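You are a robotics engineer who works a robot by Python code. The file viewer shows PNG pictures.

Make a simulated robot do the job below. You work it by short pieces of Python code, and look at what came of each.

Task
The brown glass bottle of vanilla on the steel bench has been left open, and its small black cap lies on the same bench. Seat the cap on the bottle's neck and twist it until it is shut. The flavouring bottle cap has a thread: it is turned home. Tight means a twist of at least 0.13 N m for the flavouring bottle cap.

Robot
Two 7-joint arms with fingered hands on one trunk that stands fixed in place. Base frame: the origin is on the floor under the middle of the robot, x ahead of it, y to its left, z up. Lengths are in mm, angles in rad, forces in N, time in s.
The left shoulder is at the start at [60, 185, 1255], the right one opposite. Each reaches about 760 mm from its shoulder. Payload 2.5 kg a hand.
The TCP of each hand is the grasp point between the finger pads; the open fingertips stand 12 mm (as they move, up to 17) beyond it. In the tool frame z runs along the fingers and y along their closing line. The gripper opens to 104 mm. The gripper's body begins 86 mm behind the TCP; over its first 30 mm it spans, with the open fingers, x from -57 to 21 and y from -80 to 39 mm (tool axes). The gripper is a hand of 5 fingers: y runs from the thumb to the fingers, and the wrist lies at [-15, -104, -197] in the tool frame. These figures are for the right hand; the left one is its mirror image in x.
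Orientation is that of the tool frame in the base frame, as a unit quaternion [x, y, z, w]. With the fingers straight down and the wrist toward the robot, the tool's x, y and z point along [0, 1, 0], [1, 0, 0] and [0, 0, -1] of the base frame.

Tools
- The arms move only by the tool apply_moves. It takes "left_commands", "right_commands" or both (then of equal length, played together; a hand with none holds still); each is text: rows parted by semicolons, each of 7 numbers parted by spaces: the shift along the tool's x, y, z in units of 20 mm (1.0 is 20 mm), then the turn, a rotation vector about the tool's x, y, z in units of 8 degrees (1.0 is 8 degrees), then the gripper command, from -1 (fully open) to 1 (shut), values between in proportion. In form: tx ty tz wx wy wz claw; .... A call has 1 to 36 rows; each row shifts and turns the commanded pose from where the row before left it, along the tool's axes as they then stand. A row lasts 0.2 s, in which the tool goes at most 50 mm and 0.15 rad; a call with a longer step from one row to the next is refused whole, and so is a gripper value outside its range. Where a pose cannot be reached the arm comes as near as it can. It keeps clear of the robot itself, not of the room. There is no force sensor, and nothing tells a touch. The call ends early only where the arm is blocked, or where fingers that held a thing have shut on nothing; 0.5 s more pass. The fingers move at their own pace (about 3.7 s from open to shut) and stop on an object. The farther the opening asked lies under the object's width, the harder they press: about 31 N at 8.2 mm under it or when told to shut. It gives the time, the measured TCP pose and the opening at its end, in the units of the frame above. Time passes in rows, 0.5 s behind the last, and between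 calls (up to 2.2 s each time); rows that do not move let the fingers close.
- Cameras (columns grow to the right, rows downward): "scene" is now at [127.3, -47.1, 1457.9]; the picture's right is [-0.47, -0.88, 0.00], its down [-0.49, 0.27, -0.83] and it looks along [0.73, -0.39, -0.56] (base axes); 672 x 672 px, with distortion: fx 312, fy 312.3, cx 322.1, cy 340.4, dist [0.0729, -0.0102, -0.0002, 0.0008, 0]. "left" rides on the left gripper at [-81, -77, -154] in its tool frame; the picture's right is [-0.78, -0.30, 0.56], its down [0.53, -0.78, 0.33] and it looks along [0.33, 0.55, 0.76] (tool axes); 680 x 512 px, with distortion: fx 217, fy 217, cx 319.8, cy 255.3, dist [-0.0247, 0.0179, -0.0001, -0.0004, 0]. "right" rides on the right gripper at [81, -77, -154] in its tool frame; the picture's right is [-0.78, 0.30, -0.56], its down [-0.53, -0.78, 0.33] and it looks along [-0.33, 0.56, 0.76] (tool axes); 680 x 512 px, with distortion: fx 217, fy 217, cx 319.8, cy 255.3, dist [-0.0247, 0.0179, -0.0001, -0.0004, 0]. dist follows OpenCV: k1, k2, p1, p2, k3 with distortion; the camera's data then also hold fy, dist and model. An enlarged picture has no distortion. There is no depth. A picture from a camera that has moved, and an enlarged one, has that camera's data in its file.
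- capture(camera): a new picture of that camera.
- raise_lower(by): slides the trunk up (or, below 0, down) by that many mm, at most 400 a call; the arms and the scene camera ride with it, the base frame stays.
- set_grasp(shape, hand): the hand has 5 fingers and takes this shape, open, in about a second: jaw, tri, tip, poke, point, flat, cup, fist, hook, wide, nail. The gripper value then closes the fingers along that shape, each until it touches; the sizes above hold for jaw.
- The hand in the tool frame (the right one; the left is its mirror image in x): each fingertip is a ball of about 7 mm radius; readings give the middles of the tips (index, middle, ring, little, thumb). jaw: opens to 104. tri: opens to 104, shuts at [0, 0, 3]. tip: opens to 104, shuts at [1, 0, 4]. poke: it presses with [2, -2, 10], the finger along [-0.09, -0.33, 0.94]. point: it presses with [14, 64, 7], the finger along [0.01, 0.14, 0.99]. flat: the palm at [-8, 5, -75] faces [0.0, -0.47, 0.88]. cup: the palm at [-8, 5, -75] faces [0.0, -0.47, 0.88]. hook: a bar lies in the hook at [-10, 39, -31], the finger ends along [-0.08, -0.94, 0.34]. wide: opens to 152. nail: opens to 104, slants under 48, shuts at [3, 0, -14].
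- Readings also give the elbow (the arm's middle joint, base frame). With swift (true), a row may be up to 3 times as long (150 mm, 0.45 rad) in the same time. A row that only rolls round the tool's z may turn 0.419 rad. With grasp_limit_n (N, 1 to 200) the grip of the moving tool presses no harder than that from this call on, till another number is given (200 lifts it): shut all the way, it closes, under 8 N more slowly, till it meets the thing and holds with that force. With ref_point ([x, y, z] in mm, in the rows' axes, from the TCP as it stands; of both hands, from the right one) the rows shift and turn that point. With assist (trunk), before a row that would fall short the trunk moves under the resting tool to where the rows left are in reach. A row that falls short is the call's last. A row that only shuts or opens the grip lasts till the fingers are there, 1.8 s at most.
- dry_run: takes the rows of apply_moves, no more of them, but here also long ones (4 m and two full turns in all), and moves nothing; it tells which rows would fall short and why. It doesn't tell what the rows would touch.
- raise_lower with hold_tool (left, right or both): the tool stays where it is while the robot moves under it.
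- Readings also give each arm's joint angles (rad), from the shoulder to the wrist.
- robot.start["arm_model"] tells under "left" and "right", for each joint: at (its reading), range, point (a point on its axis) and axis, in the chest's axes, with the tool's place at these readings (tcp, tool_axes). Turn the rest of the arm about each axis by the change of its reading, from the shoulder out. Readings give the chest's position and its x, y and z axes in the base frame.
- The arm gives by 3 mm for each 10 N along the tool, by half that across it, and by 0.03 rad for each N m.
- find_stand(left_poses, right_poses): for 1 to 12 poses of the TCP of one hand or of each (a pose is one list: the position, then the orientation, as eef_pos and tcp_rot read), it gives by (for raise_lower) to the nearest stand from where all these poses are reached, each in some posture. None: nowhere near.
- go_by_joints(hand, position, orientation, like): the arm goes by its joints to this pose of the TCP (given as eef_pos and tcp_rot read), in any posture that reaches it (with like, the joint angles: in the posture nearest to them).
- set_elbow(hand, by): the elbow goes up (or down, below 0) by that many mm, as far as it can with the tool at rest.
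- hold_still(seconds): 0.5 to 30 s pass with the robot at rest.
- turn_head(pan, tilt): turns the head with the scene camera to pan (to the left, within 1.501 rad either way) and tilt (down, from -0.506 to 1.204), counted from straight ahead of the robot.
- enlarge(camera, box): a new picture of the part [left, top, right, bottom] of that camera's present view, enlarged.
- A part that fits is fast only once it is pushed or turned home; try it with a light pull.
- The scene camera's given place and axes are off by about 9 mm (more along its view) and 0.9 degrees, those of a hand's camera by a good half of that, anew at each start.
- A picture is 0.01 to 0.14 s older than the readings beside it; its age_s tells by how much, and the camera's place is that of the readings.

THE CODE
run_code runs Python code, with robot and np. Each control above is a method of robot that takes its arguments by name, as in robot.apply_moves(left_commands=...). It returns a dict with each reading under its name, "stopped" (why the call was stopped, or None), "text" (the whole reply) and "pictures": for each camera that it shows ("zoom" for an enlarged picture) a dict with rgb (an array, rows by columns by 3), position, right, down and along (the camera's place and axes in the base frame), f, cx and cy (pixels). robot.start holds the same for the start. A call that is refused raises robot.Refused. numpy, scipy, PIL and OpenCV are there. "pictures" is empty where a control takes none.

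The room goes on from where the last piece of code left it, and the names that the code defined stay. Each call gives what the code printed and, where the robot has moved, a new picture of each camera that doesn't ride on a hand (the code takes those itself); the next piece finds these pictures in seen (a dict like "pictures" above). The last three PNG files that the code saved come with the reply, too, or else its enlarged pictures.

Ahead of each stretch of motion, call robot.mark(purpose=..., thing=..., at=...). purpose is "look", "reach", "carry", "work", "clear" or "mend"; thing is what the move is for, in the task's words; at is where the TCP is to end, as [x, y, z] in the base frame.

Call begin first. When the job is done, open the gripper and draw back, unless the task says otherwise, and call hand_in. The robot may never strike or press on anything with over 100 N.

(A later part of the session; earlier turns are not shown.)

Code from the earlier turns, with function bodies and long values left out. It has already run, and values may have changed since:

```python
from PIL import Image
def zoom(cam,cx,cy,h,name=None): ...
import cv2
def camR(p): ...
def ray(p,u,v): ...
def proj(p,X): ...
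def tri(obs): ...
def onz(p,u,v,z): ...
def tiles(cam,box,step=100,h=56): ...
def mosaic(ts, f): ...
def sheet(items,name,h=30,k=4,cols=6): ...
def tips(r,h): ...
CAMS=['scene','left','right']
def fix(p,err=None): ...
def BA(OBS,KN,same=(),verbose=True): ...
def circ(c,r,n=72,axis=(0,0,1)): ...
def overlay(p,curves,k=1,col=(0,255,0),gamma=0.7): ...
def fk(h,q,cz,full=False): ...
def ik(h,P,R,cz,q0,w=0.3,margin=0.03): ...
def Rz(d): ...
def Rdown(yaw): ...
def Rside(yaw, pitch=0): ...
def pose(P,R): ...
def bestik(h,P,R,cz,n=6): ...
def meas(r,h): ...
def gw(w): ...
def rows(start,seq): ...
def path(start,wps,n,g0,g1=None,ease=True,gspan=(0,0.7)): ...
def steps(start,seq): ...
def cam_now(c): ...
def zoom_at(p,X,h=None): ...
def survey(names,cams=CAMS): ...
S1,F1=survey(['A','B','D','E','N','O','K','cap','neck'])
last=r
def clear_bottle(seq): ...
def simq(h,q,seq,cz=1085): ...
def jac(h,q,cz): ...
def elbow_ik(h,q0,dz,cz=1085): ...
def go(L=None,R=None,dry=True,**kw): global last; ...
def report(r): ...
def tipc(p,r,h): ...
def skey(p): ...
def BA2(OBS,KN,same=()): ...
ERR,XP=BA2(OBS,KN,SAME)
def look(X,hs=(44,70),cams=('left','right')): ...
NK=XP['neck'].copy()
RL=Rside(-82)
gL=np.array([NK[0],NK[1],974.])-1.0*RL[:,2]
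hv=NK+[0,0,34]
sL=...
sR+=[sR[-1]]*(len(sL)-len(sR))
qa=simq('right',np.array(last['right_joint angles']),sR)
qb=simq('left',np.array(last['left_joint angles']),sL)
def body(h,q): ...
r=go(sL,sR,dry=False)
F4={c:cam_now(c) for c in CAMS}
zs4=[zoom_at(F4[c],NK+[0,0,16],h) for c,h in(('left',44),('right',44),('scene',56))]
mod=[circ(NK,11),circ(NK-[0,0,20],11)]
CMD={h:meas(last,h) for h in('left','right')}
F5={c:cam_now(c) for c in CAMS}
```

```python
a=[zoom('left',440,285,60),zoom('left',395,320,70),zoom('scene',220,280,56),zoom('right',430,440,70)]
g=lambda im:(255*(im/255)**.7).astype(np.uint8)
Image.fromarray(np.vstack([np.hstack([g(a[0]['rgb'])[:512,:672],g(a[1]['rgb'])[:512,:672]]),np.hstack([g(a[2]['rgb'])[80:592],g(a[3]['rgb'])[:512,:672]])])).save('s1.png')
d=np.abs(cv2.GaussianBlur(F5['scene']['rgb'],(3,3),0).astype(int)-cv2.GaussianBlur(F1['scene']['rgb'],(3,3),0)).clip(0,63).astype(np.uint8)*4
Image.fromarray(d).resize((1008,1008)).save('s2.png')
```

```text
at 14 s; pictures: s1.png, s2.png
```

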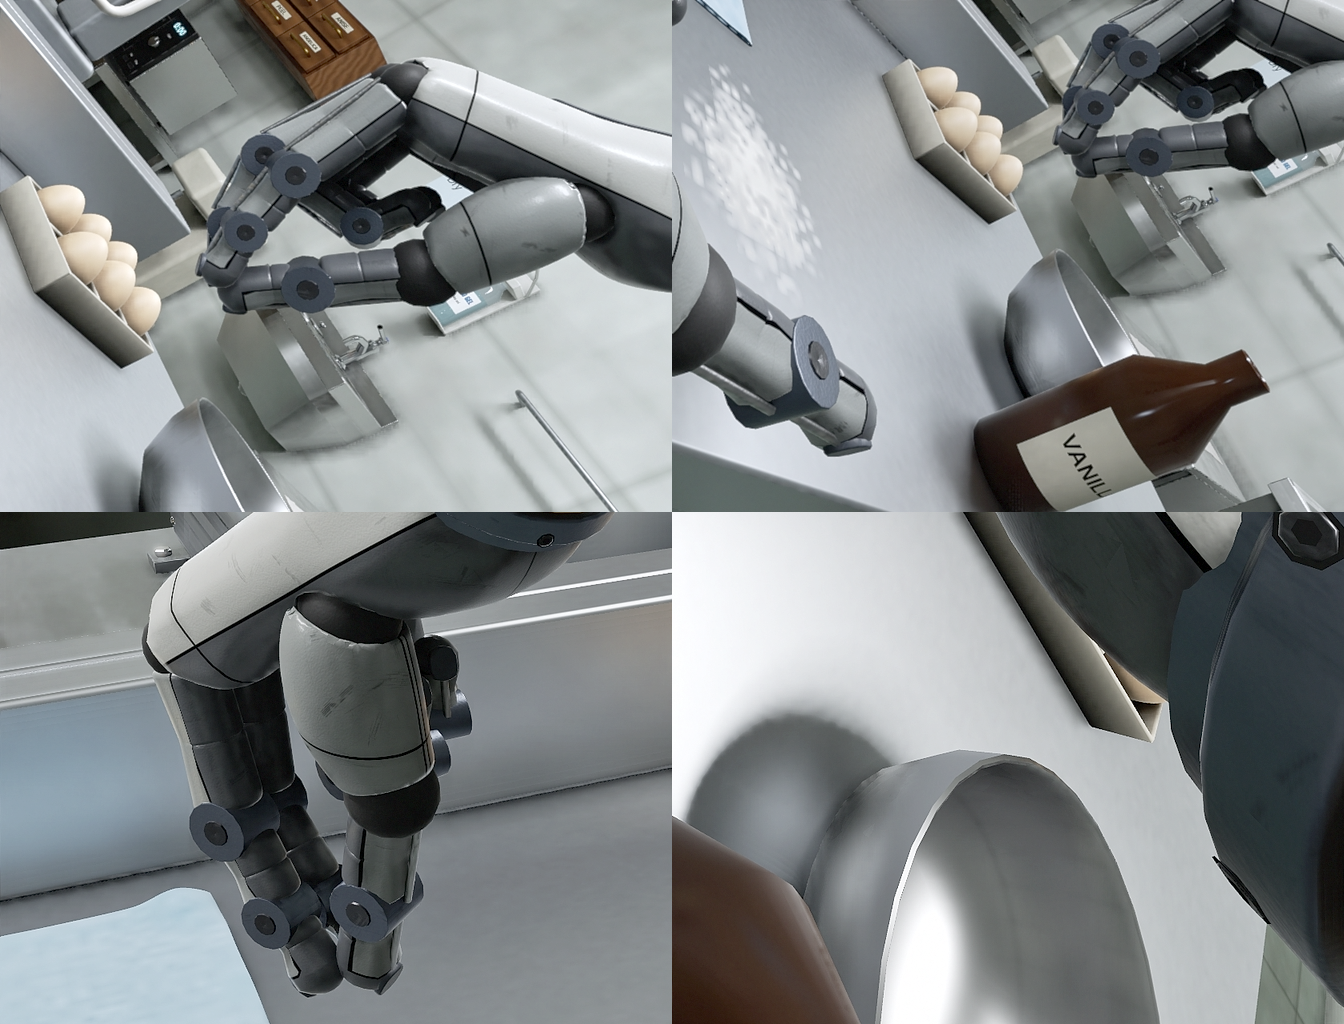

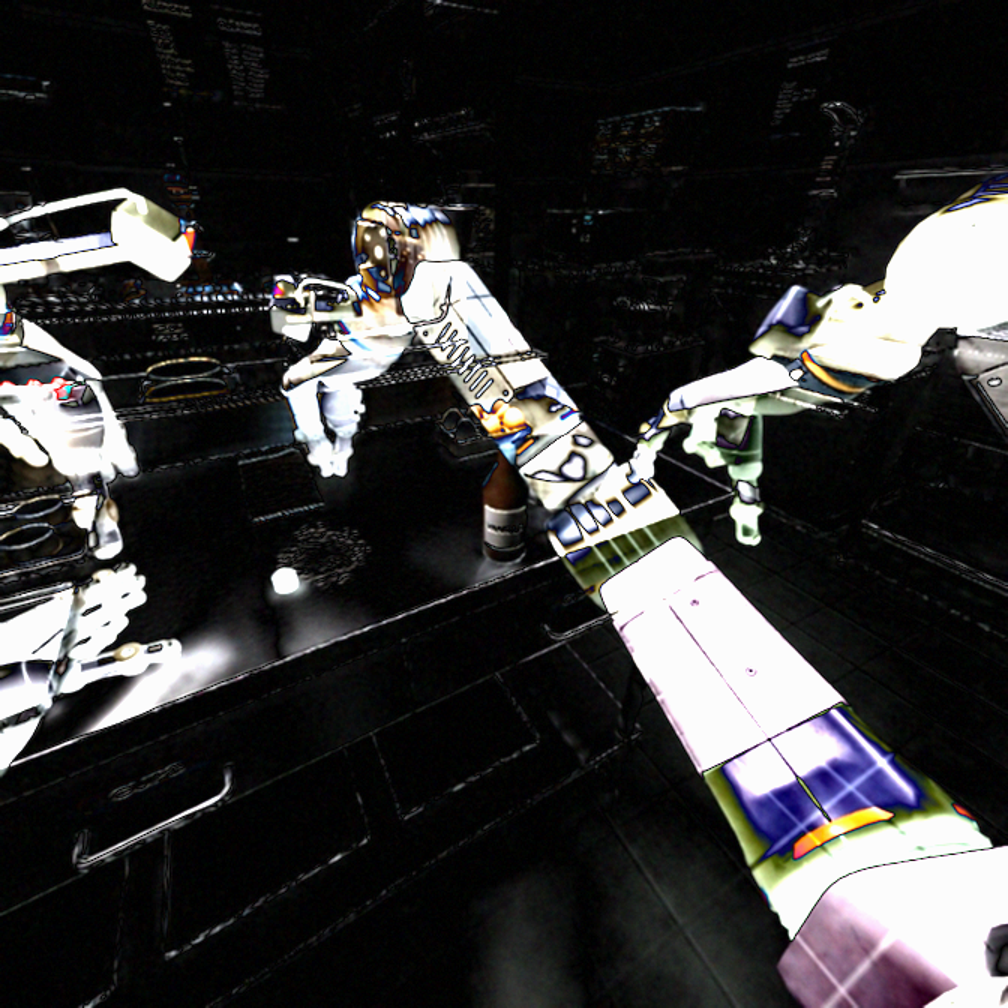

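```python
robot.mark(purpose='look',thing='the dropped black cap',at=last['right_eef_pos'])
r=robot.turn_head(pan=0.45,tilt=1.0); last=r
p=cam_now('scene'); F6=p
Image.fromarray((255*(cv2.resize(p['rgb'],None,fx=2,fy=2,interpolation=cv2.INTER_CUBIC)/255)**.6).astype(np.uint8)).save('s1.png')
```

```text
at 15 s; pictures: scene, s1.png
```

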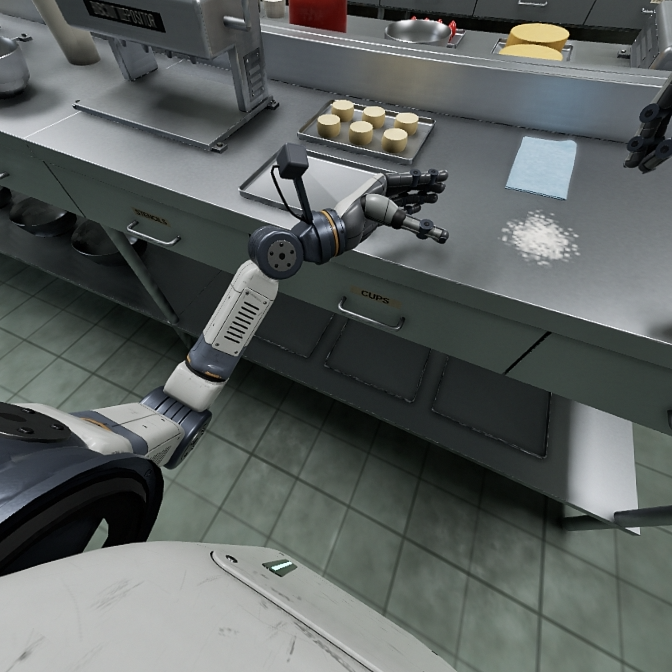

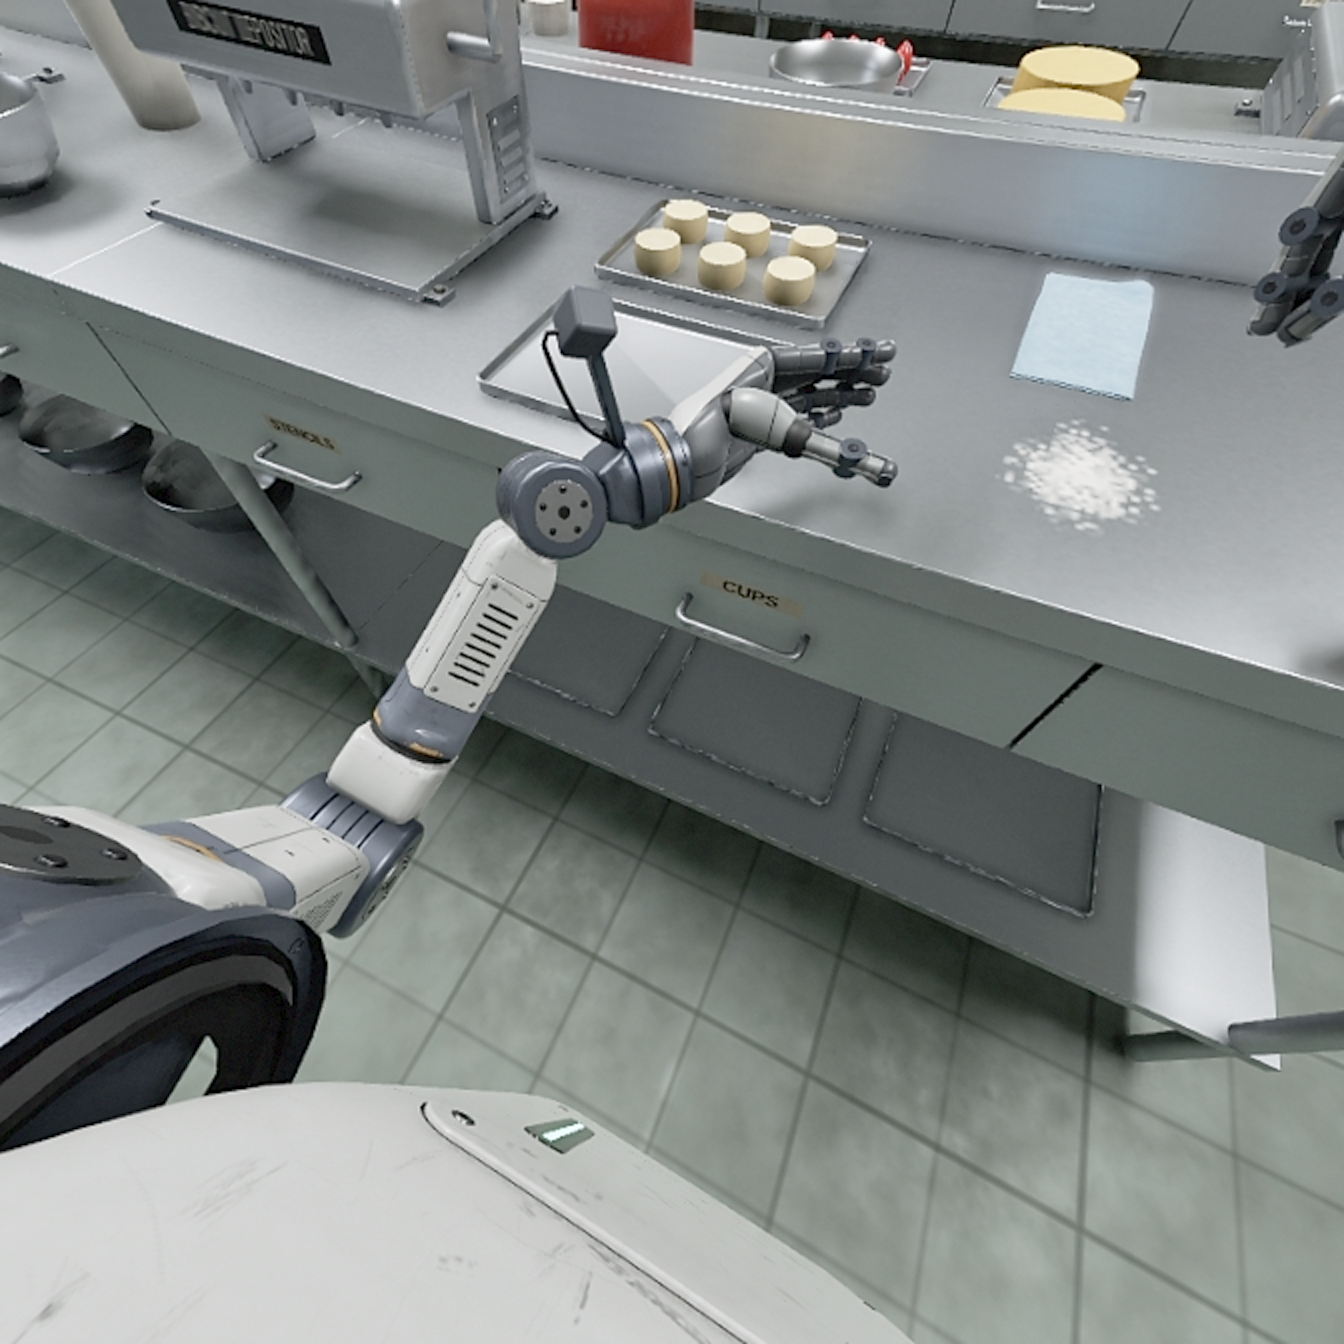

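```python
def bigview(cam,n=3,gam=.6,region=None):
    W,H=(672,672) if cam=='scene' else (680,512)
    l,t,r_,b=region or (0,0,W,H); out=[]
    for j in range(n):
        row=[]
        for i in range(n):
            z=robot.enlarge(camera=cam,box=[int(l+(r_-l)*i/n),int(t+(b-t)*j/n),int(l+(r_-l)*(i+1)/n),int(t+(b-t)*(j+1)/n)])['pictures']['zoom']
            row.append((255*(z['rgb']/255)**gam).astype(np.uint8)[:H,:W])
        out.append(np.hstack(row))
    return np.vstack(out)
im=bigview('scene'); Image.fromarray(im[:1000]).save('s1.png'); Image.fromarray(im[1000:]).save('s2.png')
F7={c:cam_now(c) for c in('left','right')}
Image.fromarray(np.vstack([np.hstack([F7[c]['rgb'] for c in F7]),np.hstack([(np.abs(F7[c]['rgb'].astype(int)-F4[c]['rgb']).clip(0,63)*4).astype(np.uint8) for c in F7])])).save('s3.png')
```

```text
at 15 s; pictures: s3.png
```

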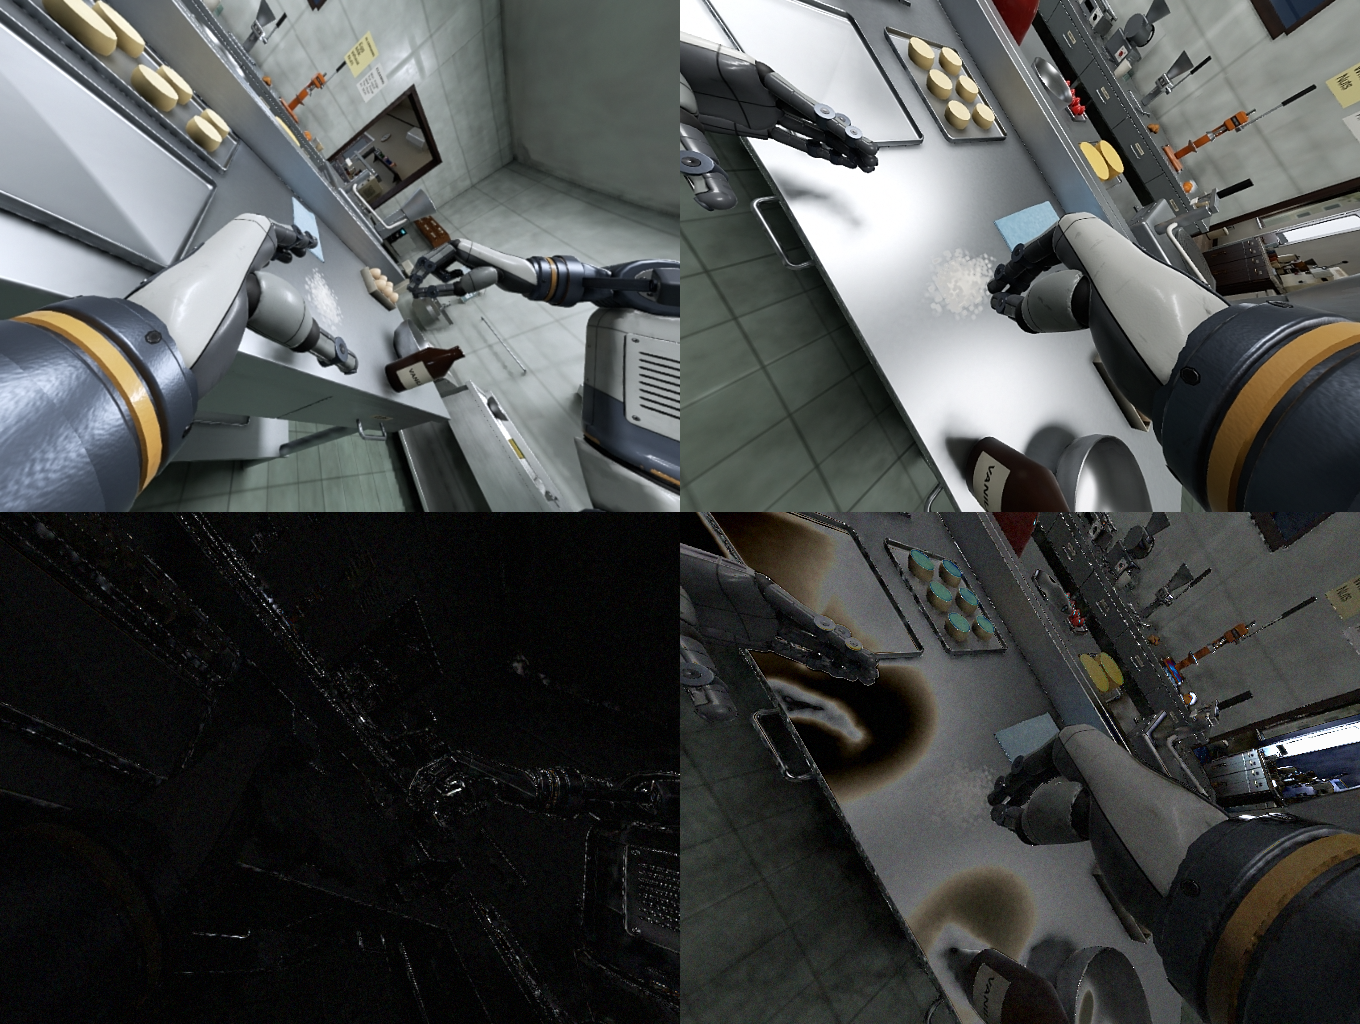

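View /workdir/runs/start0/s1.png

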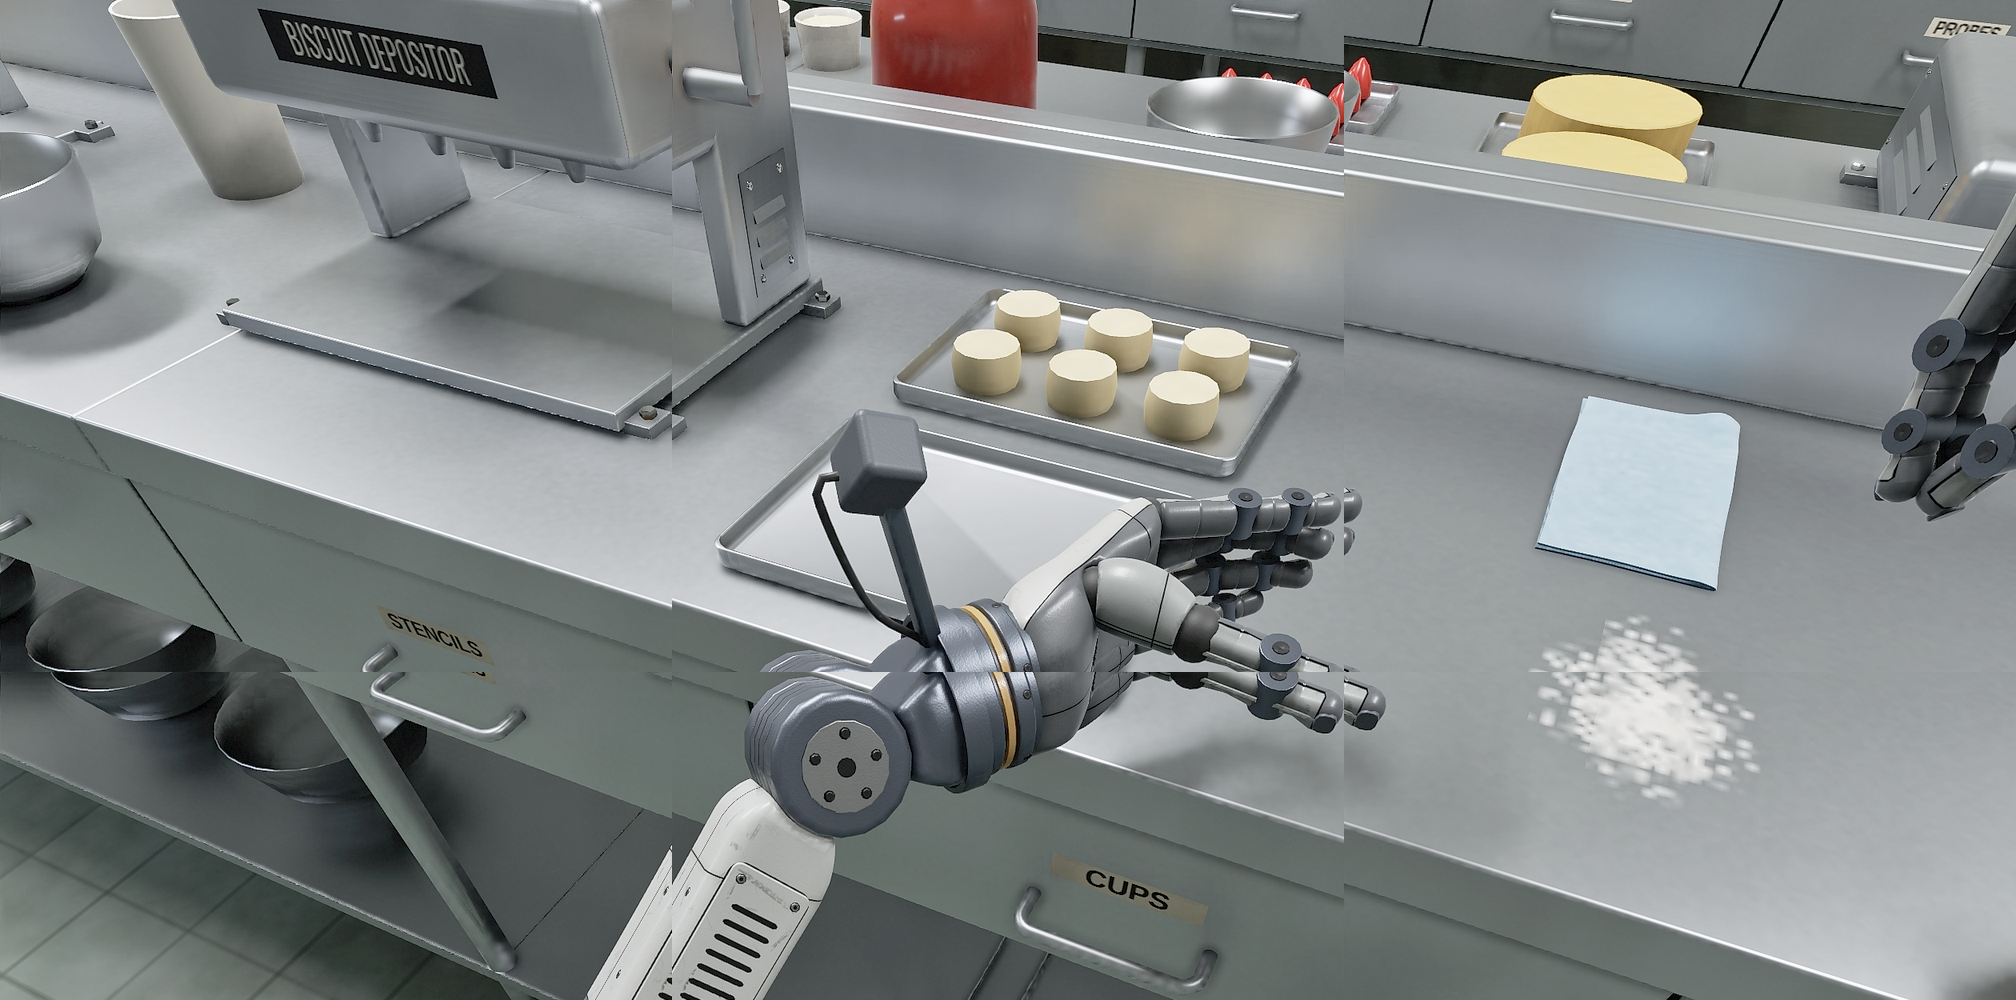

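View /workdir/runs/start0/s2.png

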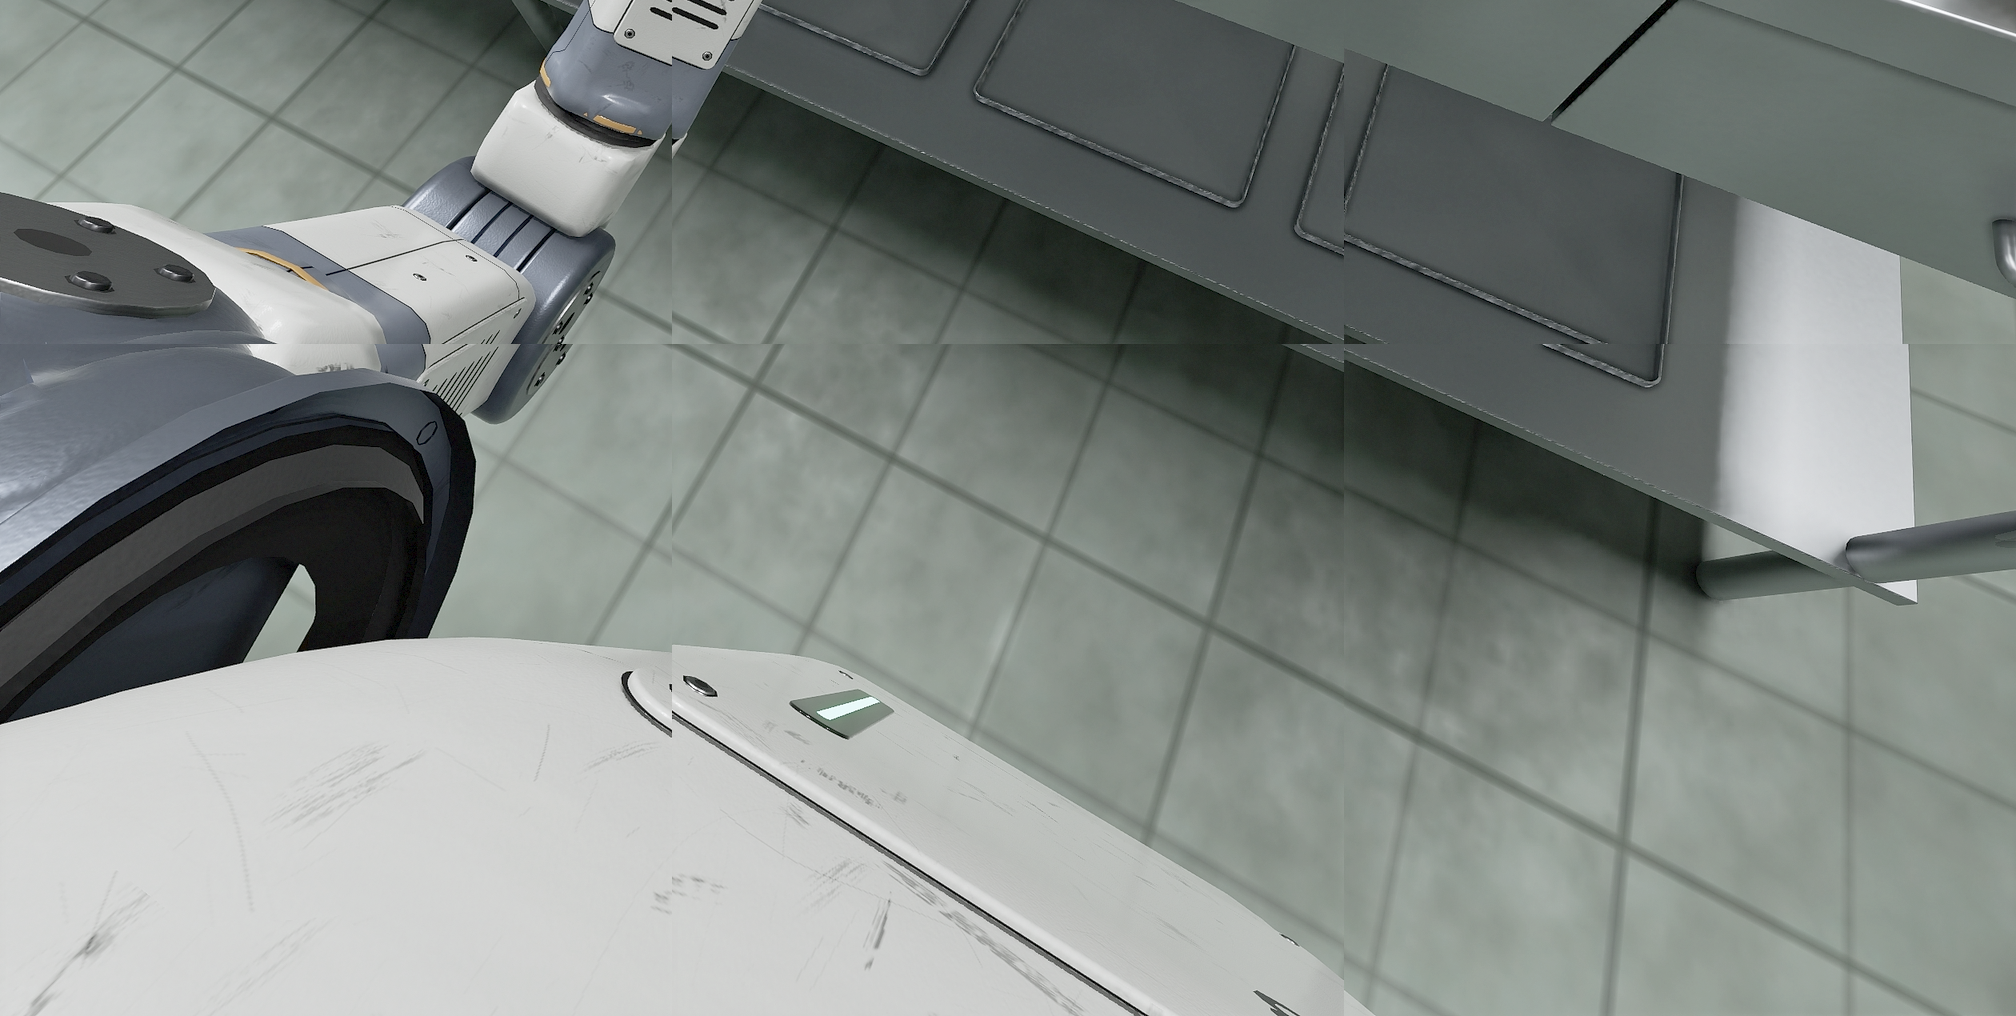

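```python
def snap(name,cam='scene',k=2,gam=.6):
    p=cam_now(cam); Image.fromarray((255*(cv2.resize(p['rgb'],None,fx=k,fy=k,interpolation=cv2.INTER_CUBIC)/255)**gam).astype(np.uint8)).save(name+'.png'); return p
last=robot.turn_head(pan=1.35,tilt=0.7); F8=snap('s1')
last=robot.turn_head(pan=-1.3,tilt=0.8); F9=snap('s2')
```

```text
at 20 s; pictures: scene, s1.png, s2.png
```

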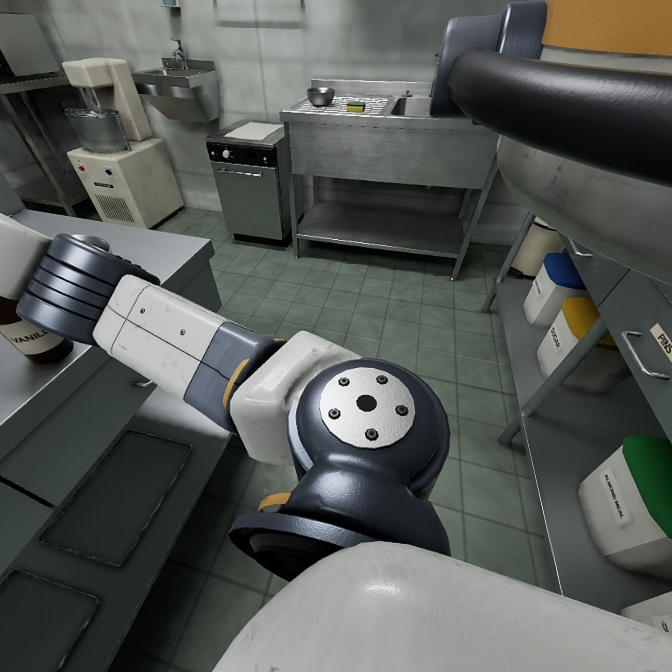

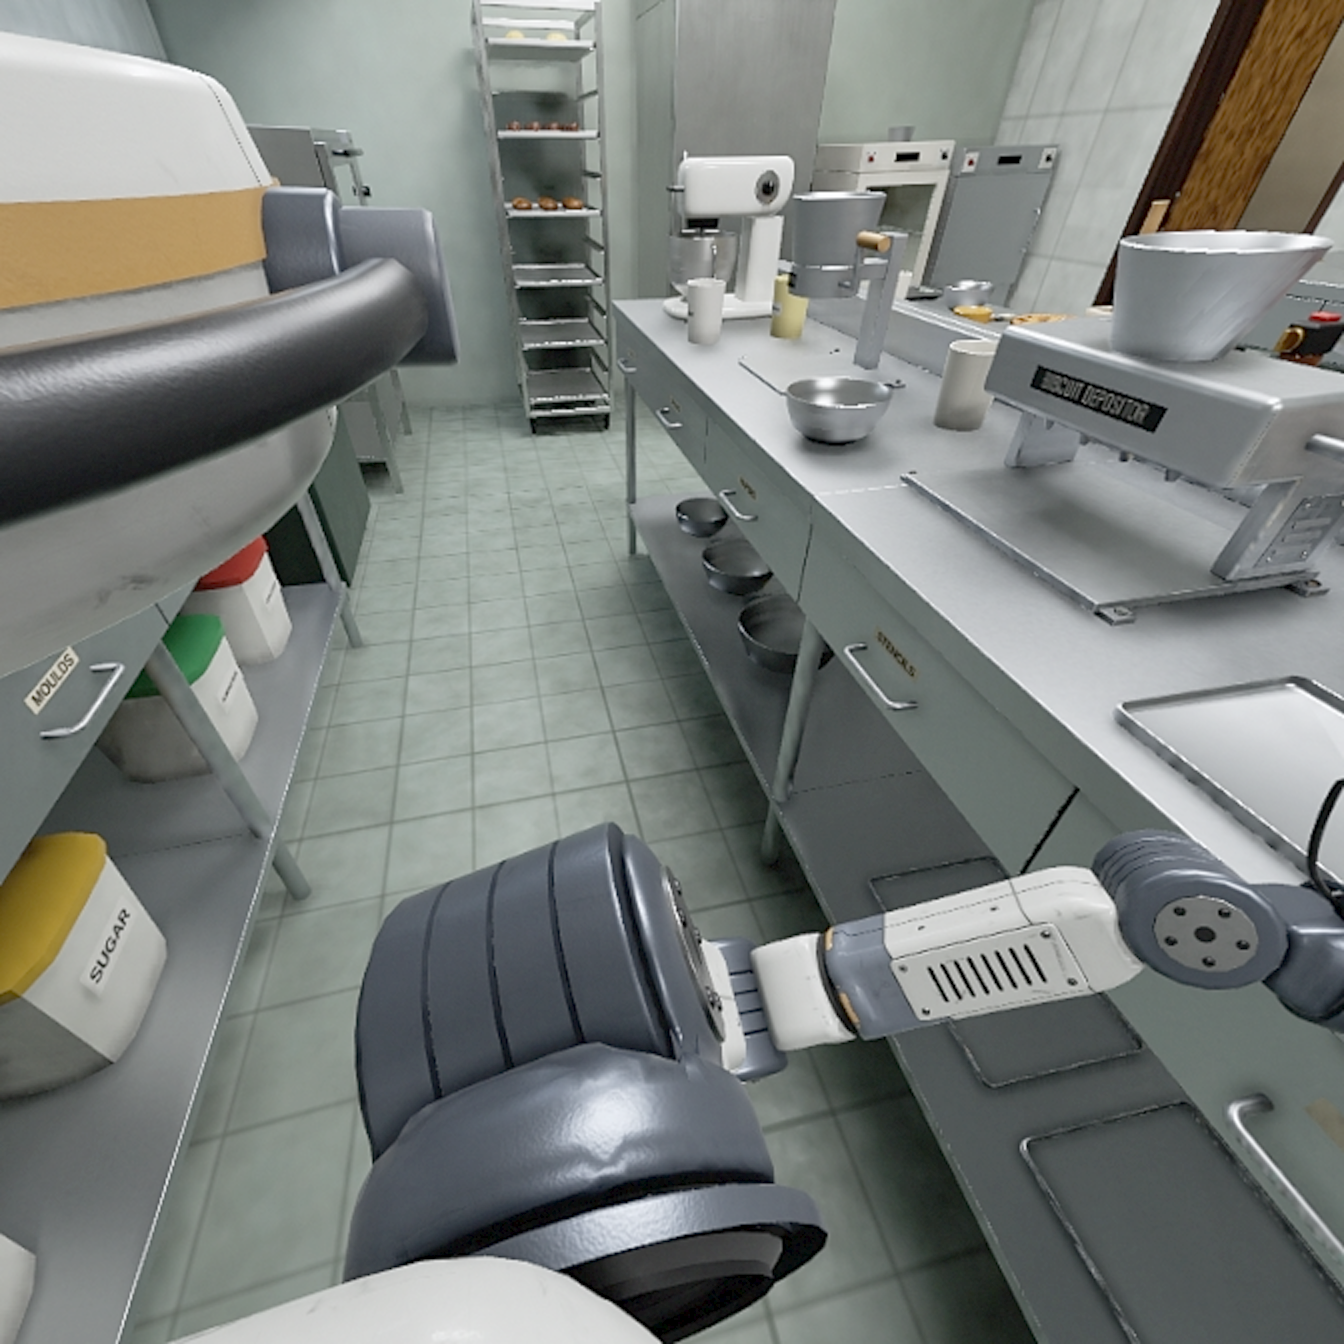

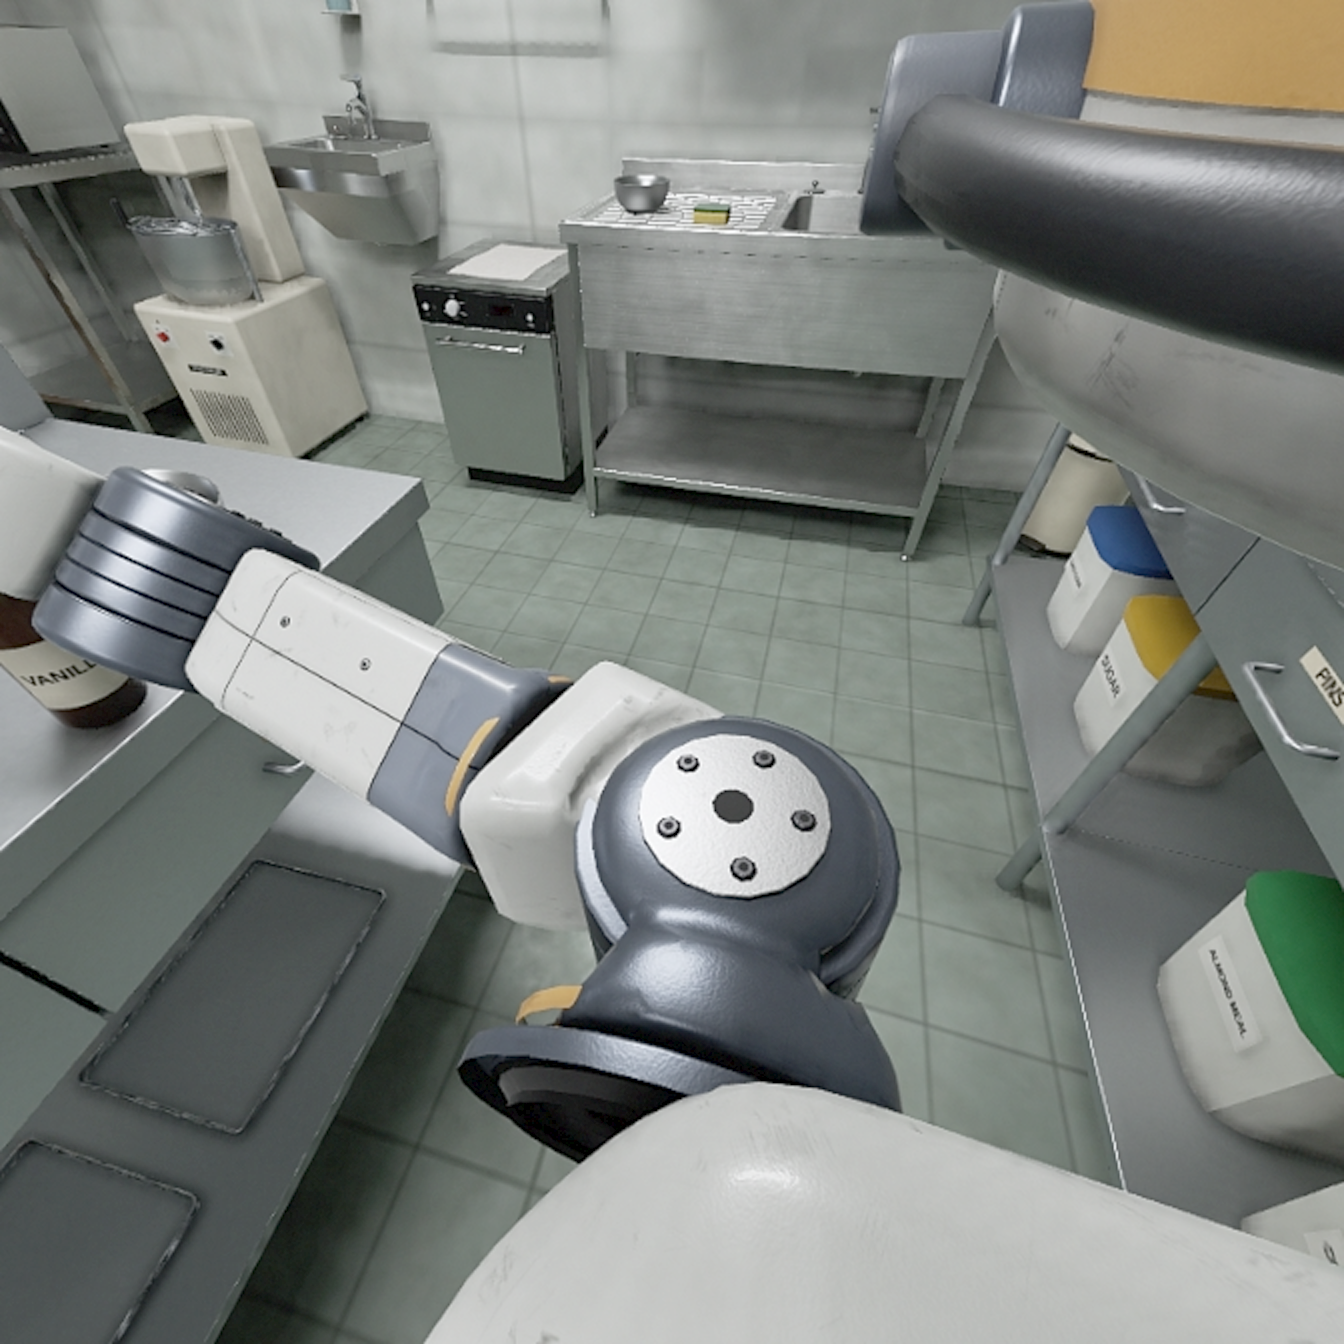

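```python
im=bigview('scene',2,region=(170,170,530,530)); Image.fromarray(im[:900]).save('s1.png')
im=bigview('scene',2,region=(0,160,230,390)); Image.fromarray(im[:800]).save('s2.png')
```

```text
at 20 s; pictures: s1.png, s2.png
```

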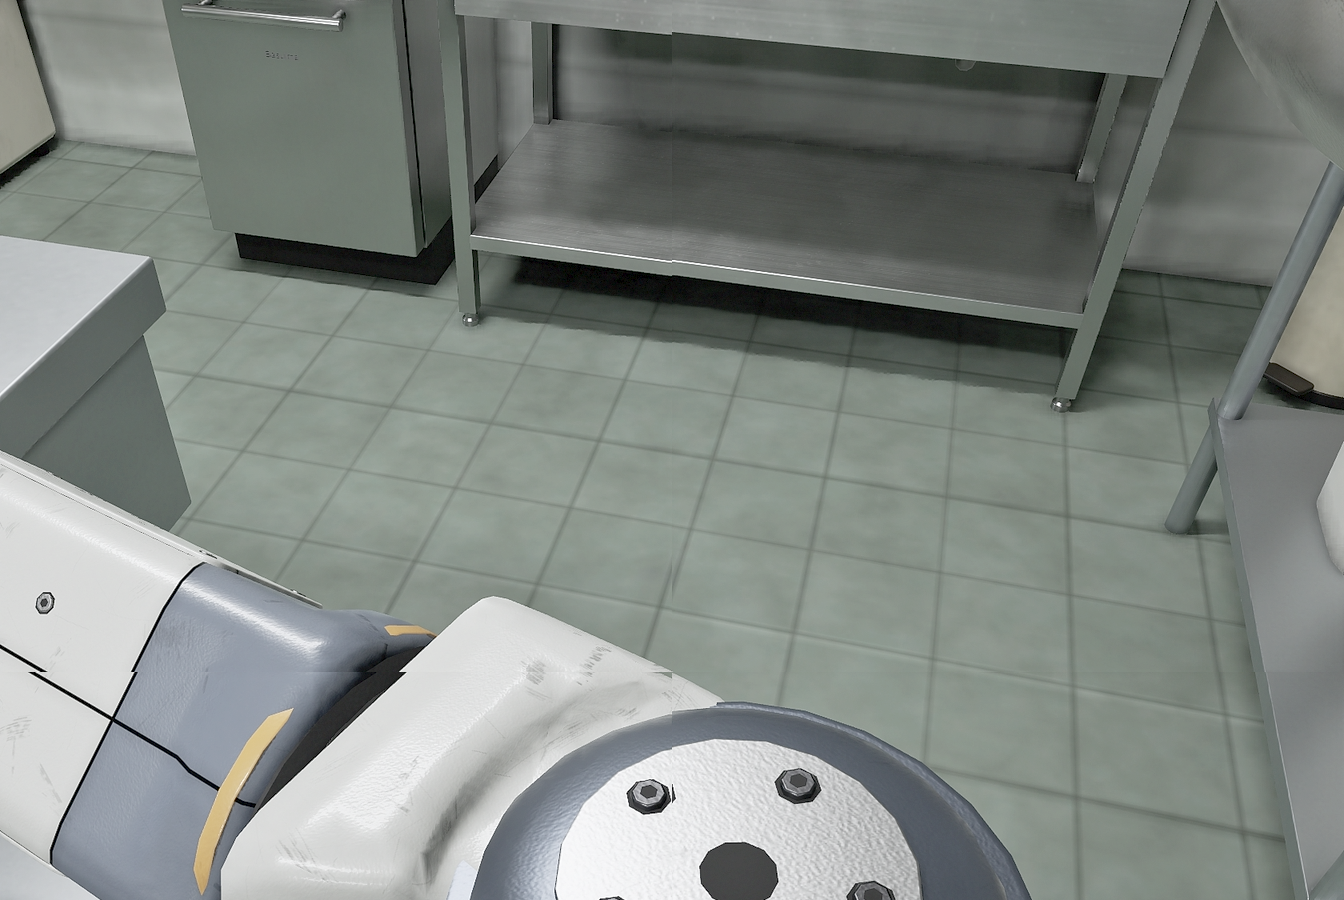

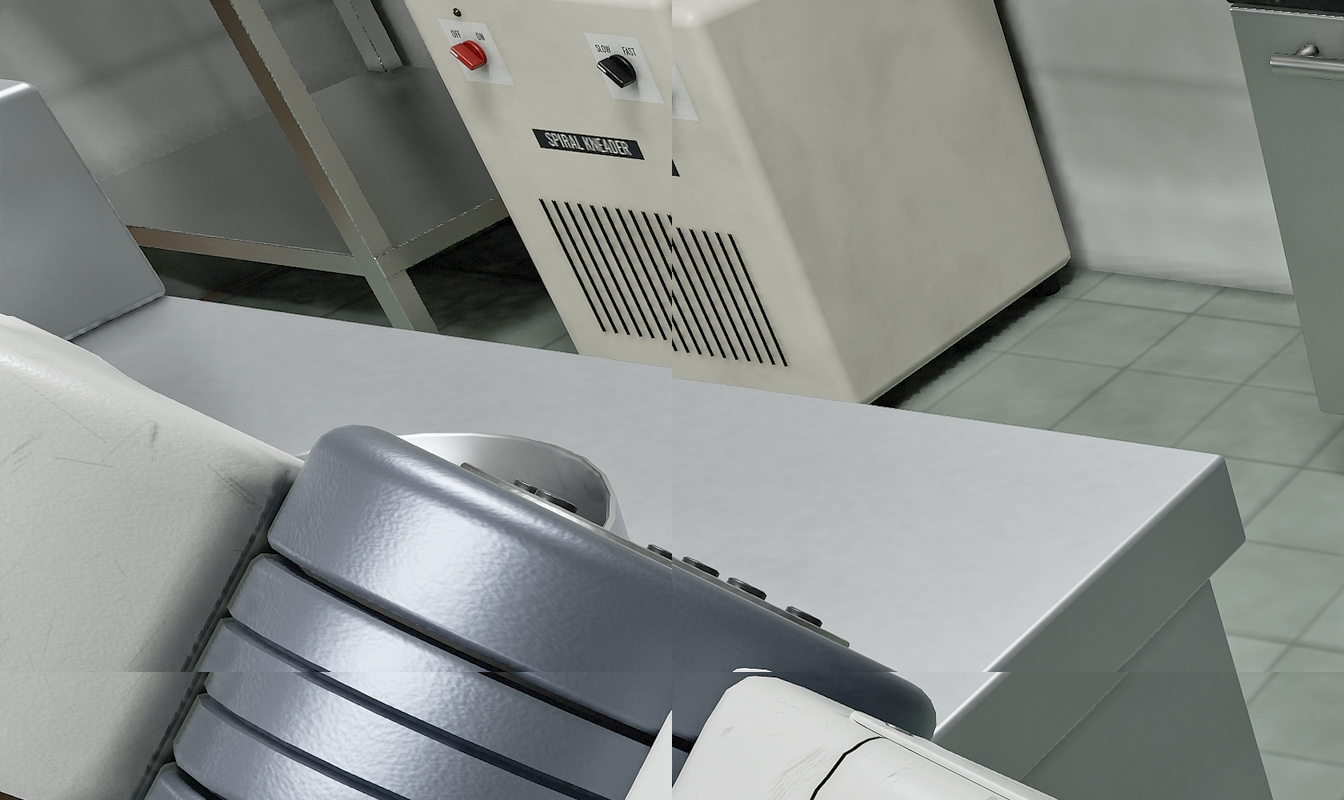

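```python
robot.mark(purpose='look',thing='the dropped black cap',at=[593,-129,1400])
last=robot.raise_lower(by=350)
last=robot.turn_head(pan=-0.5,tilt=0.95); CMD={h:meas(last,h) for h in('left','right')}
F10={'scene':snap('s1'),'left':snap('s2','left',1.5),'right':snap('s3','right',1.5)}
```

```text
at 26 s; pictures: scene, s1.png, s2.png, s3.png
```

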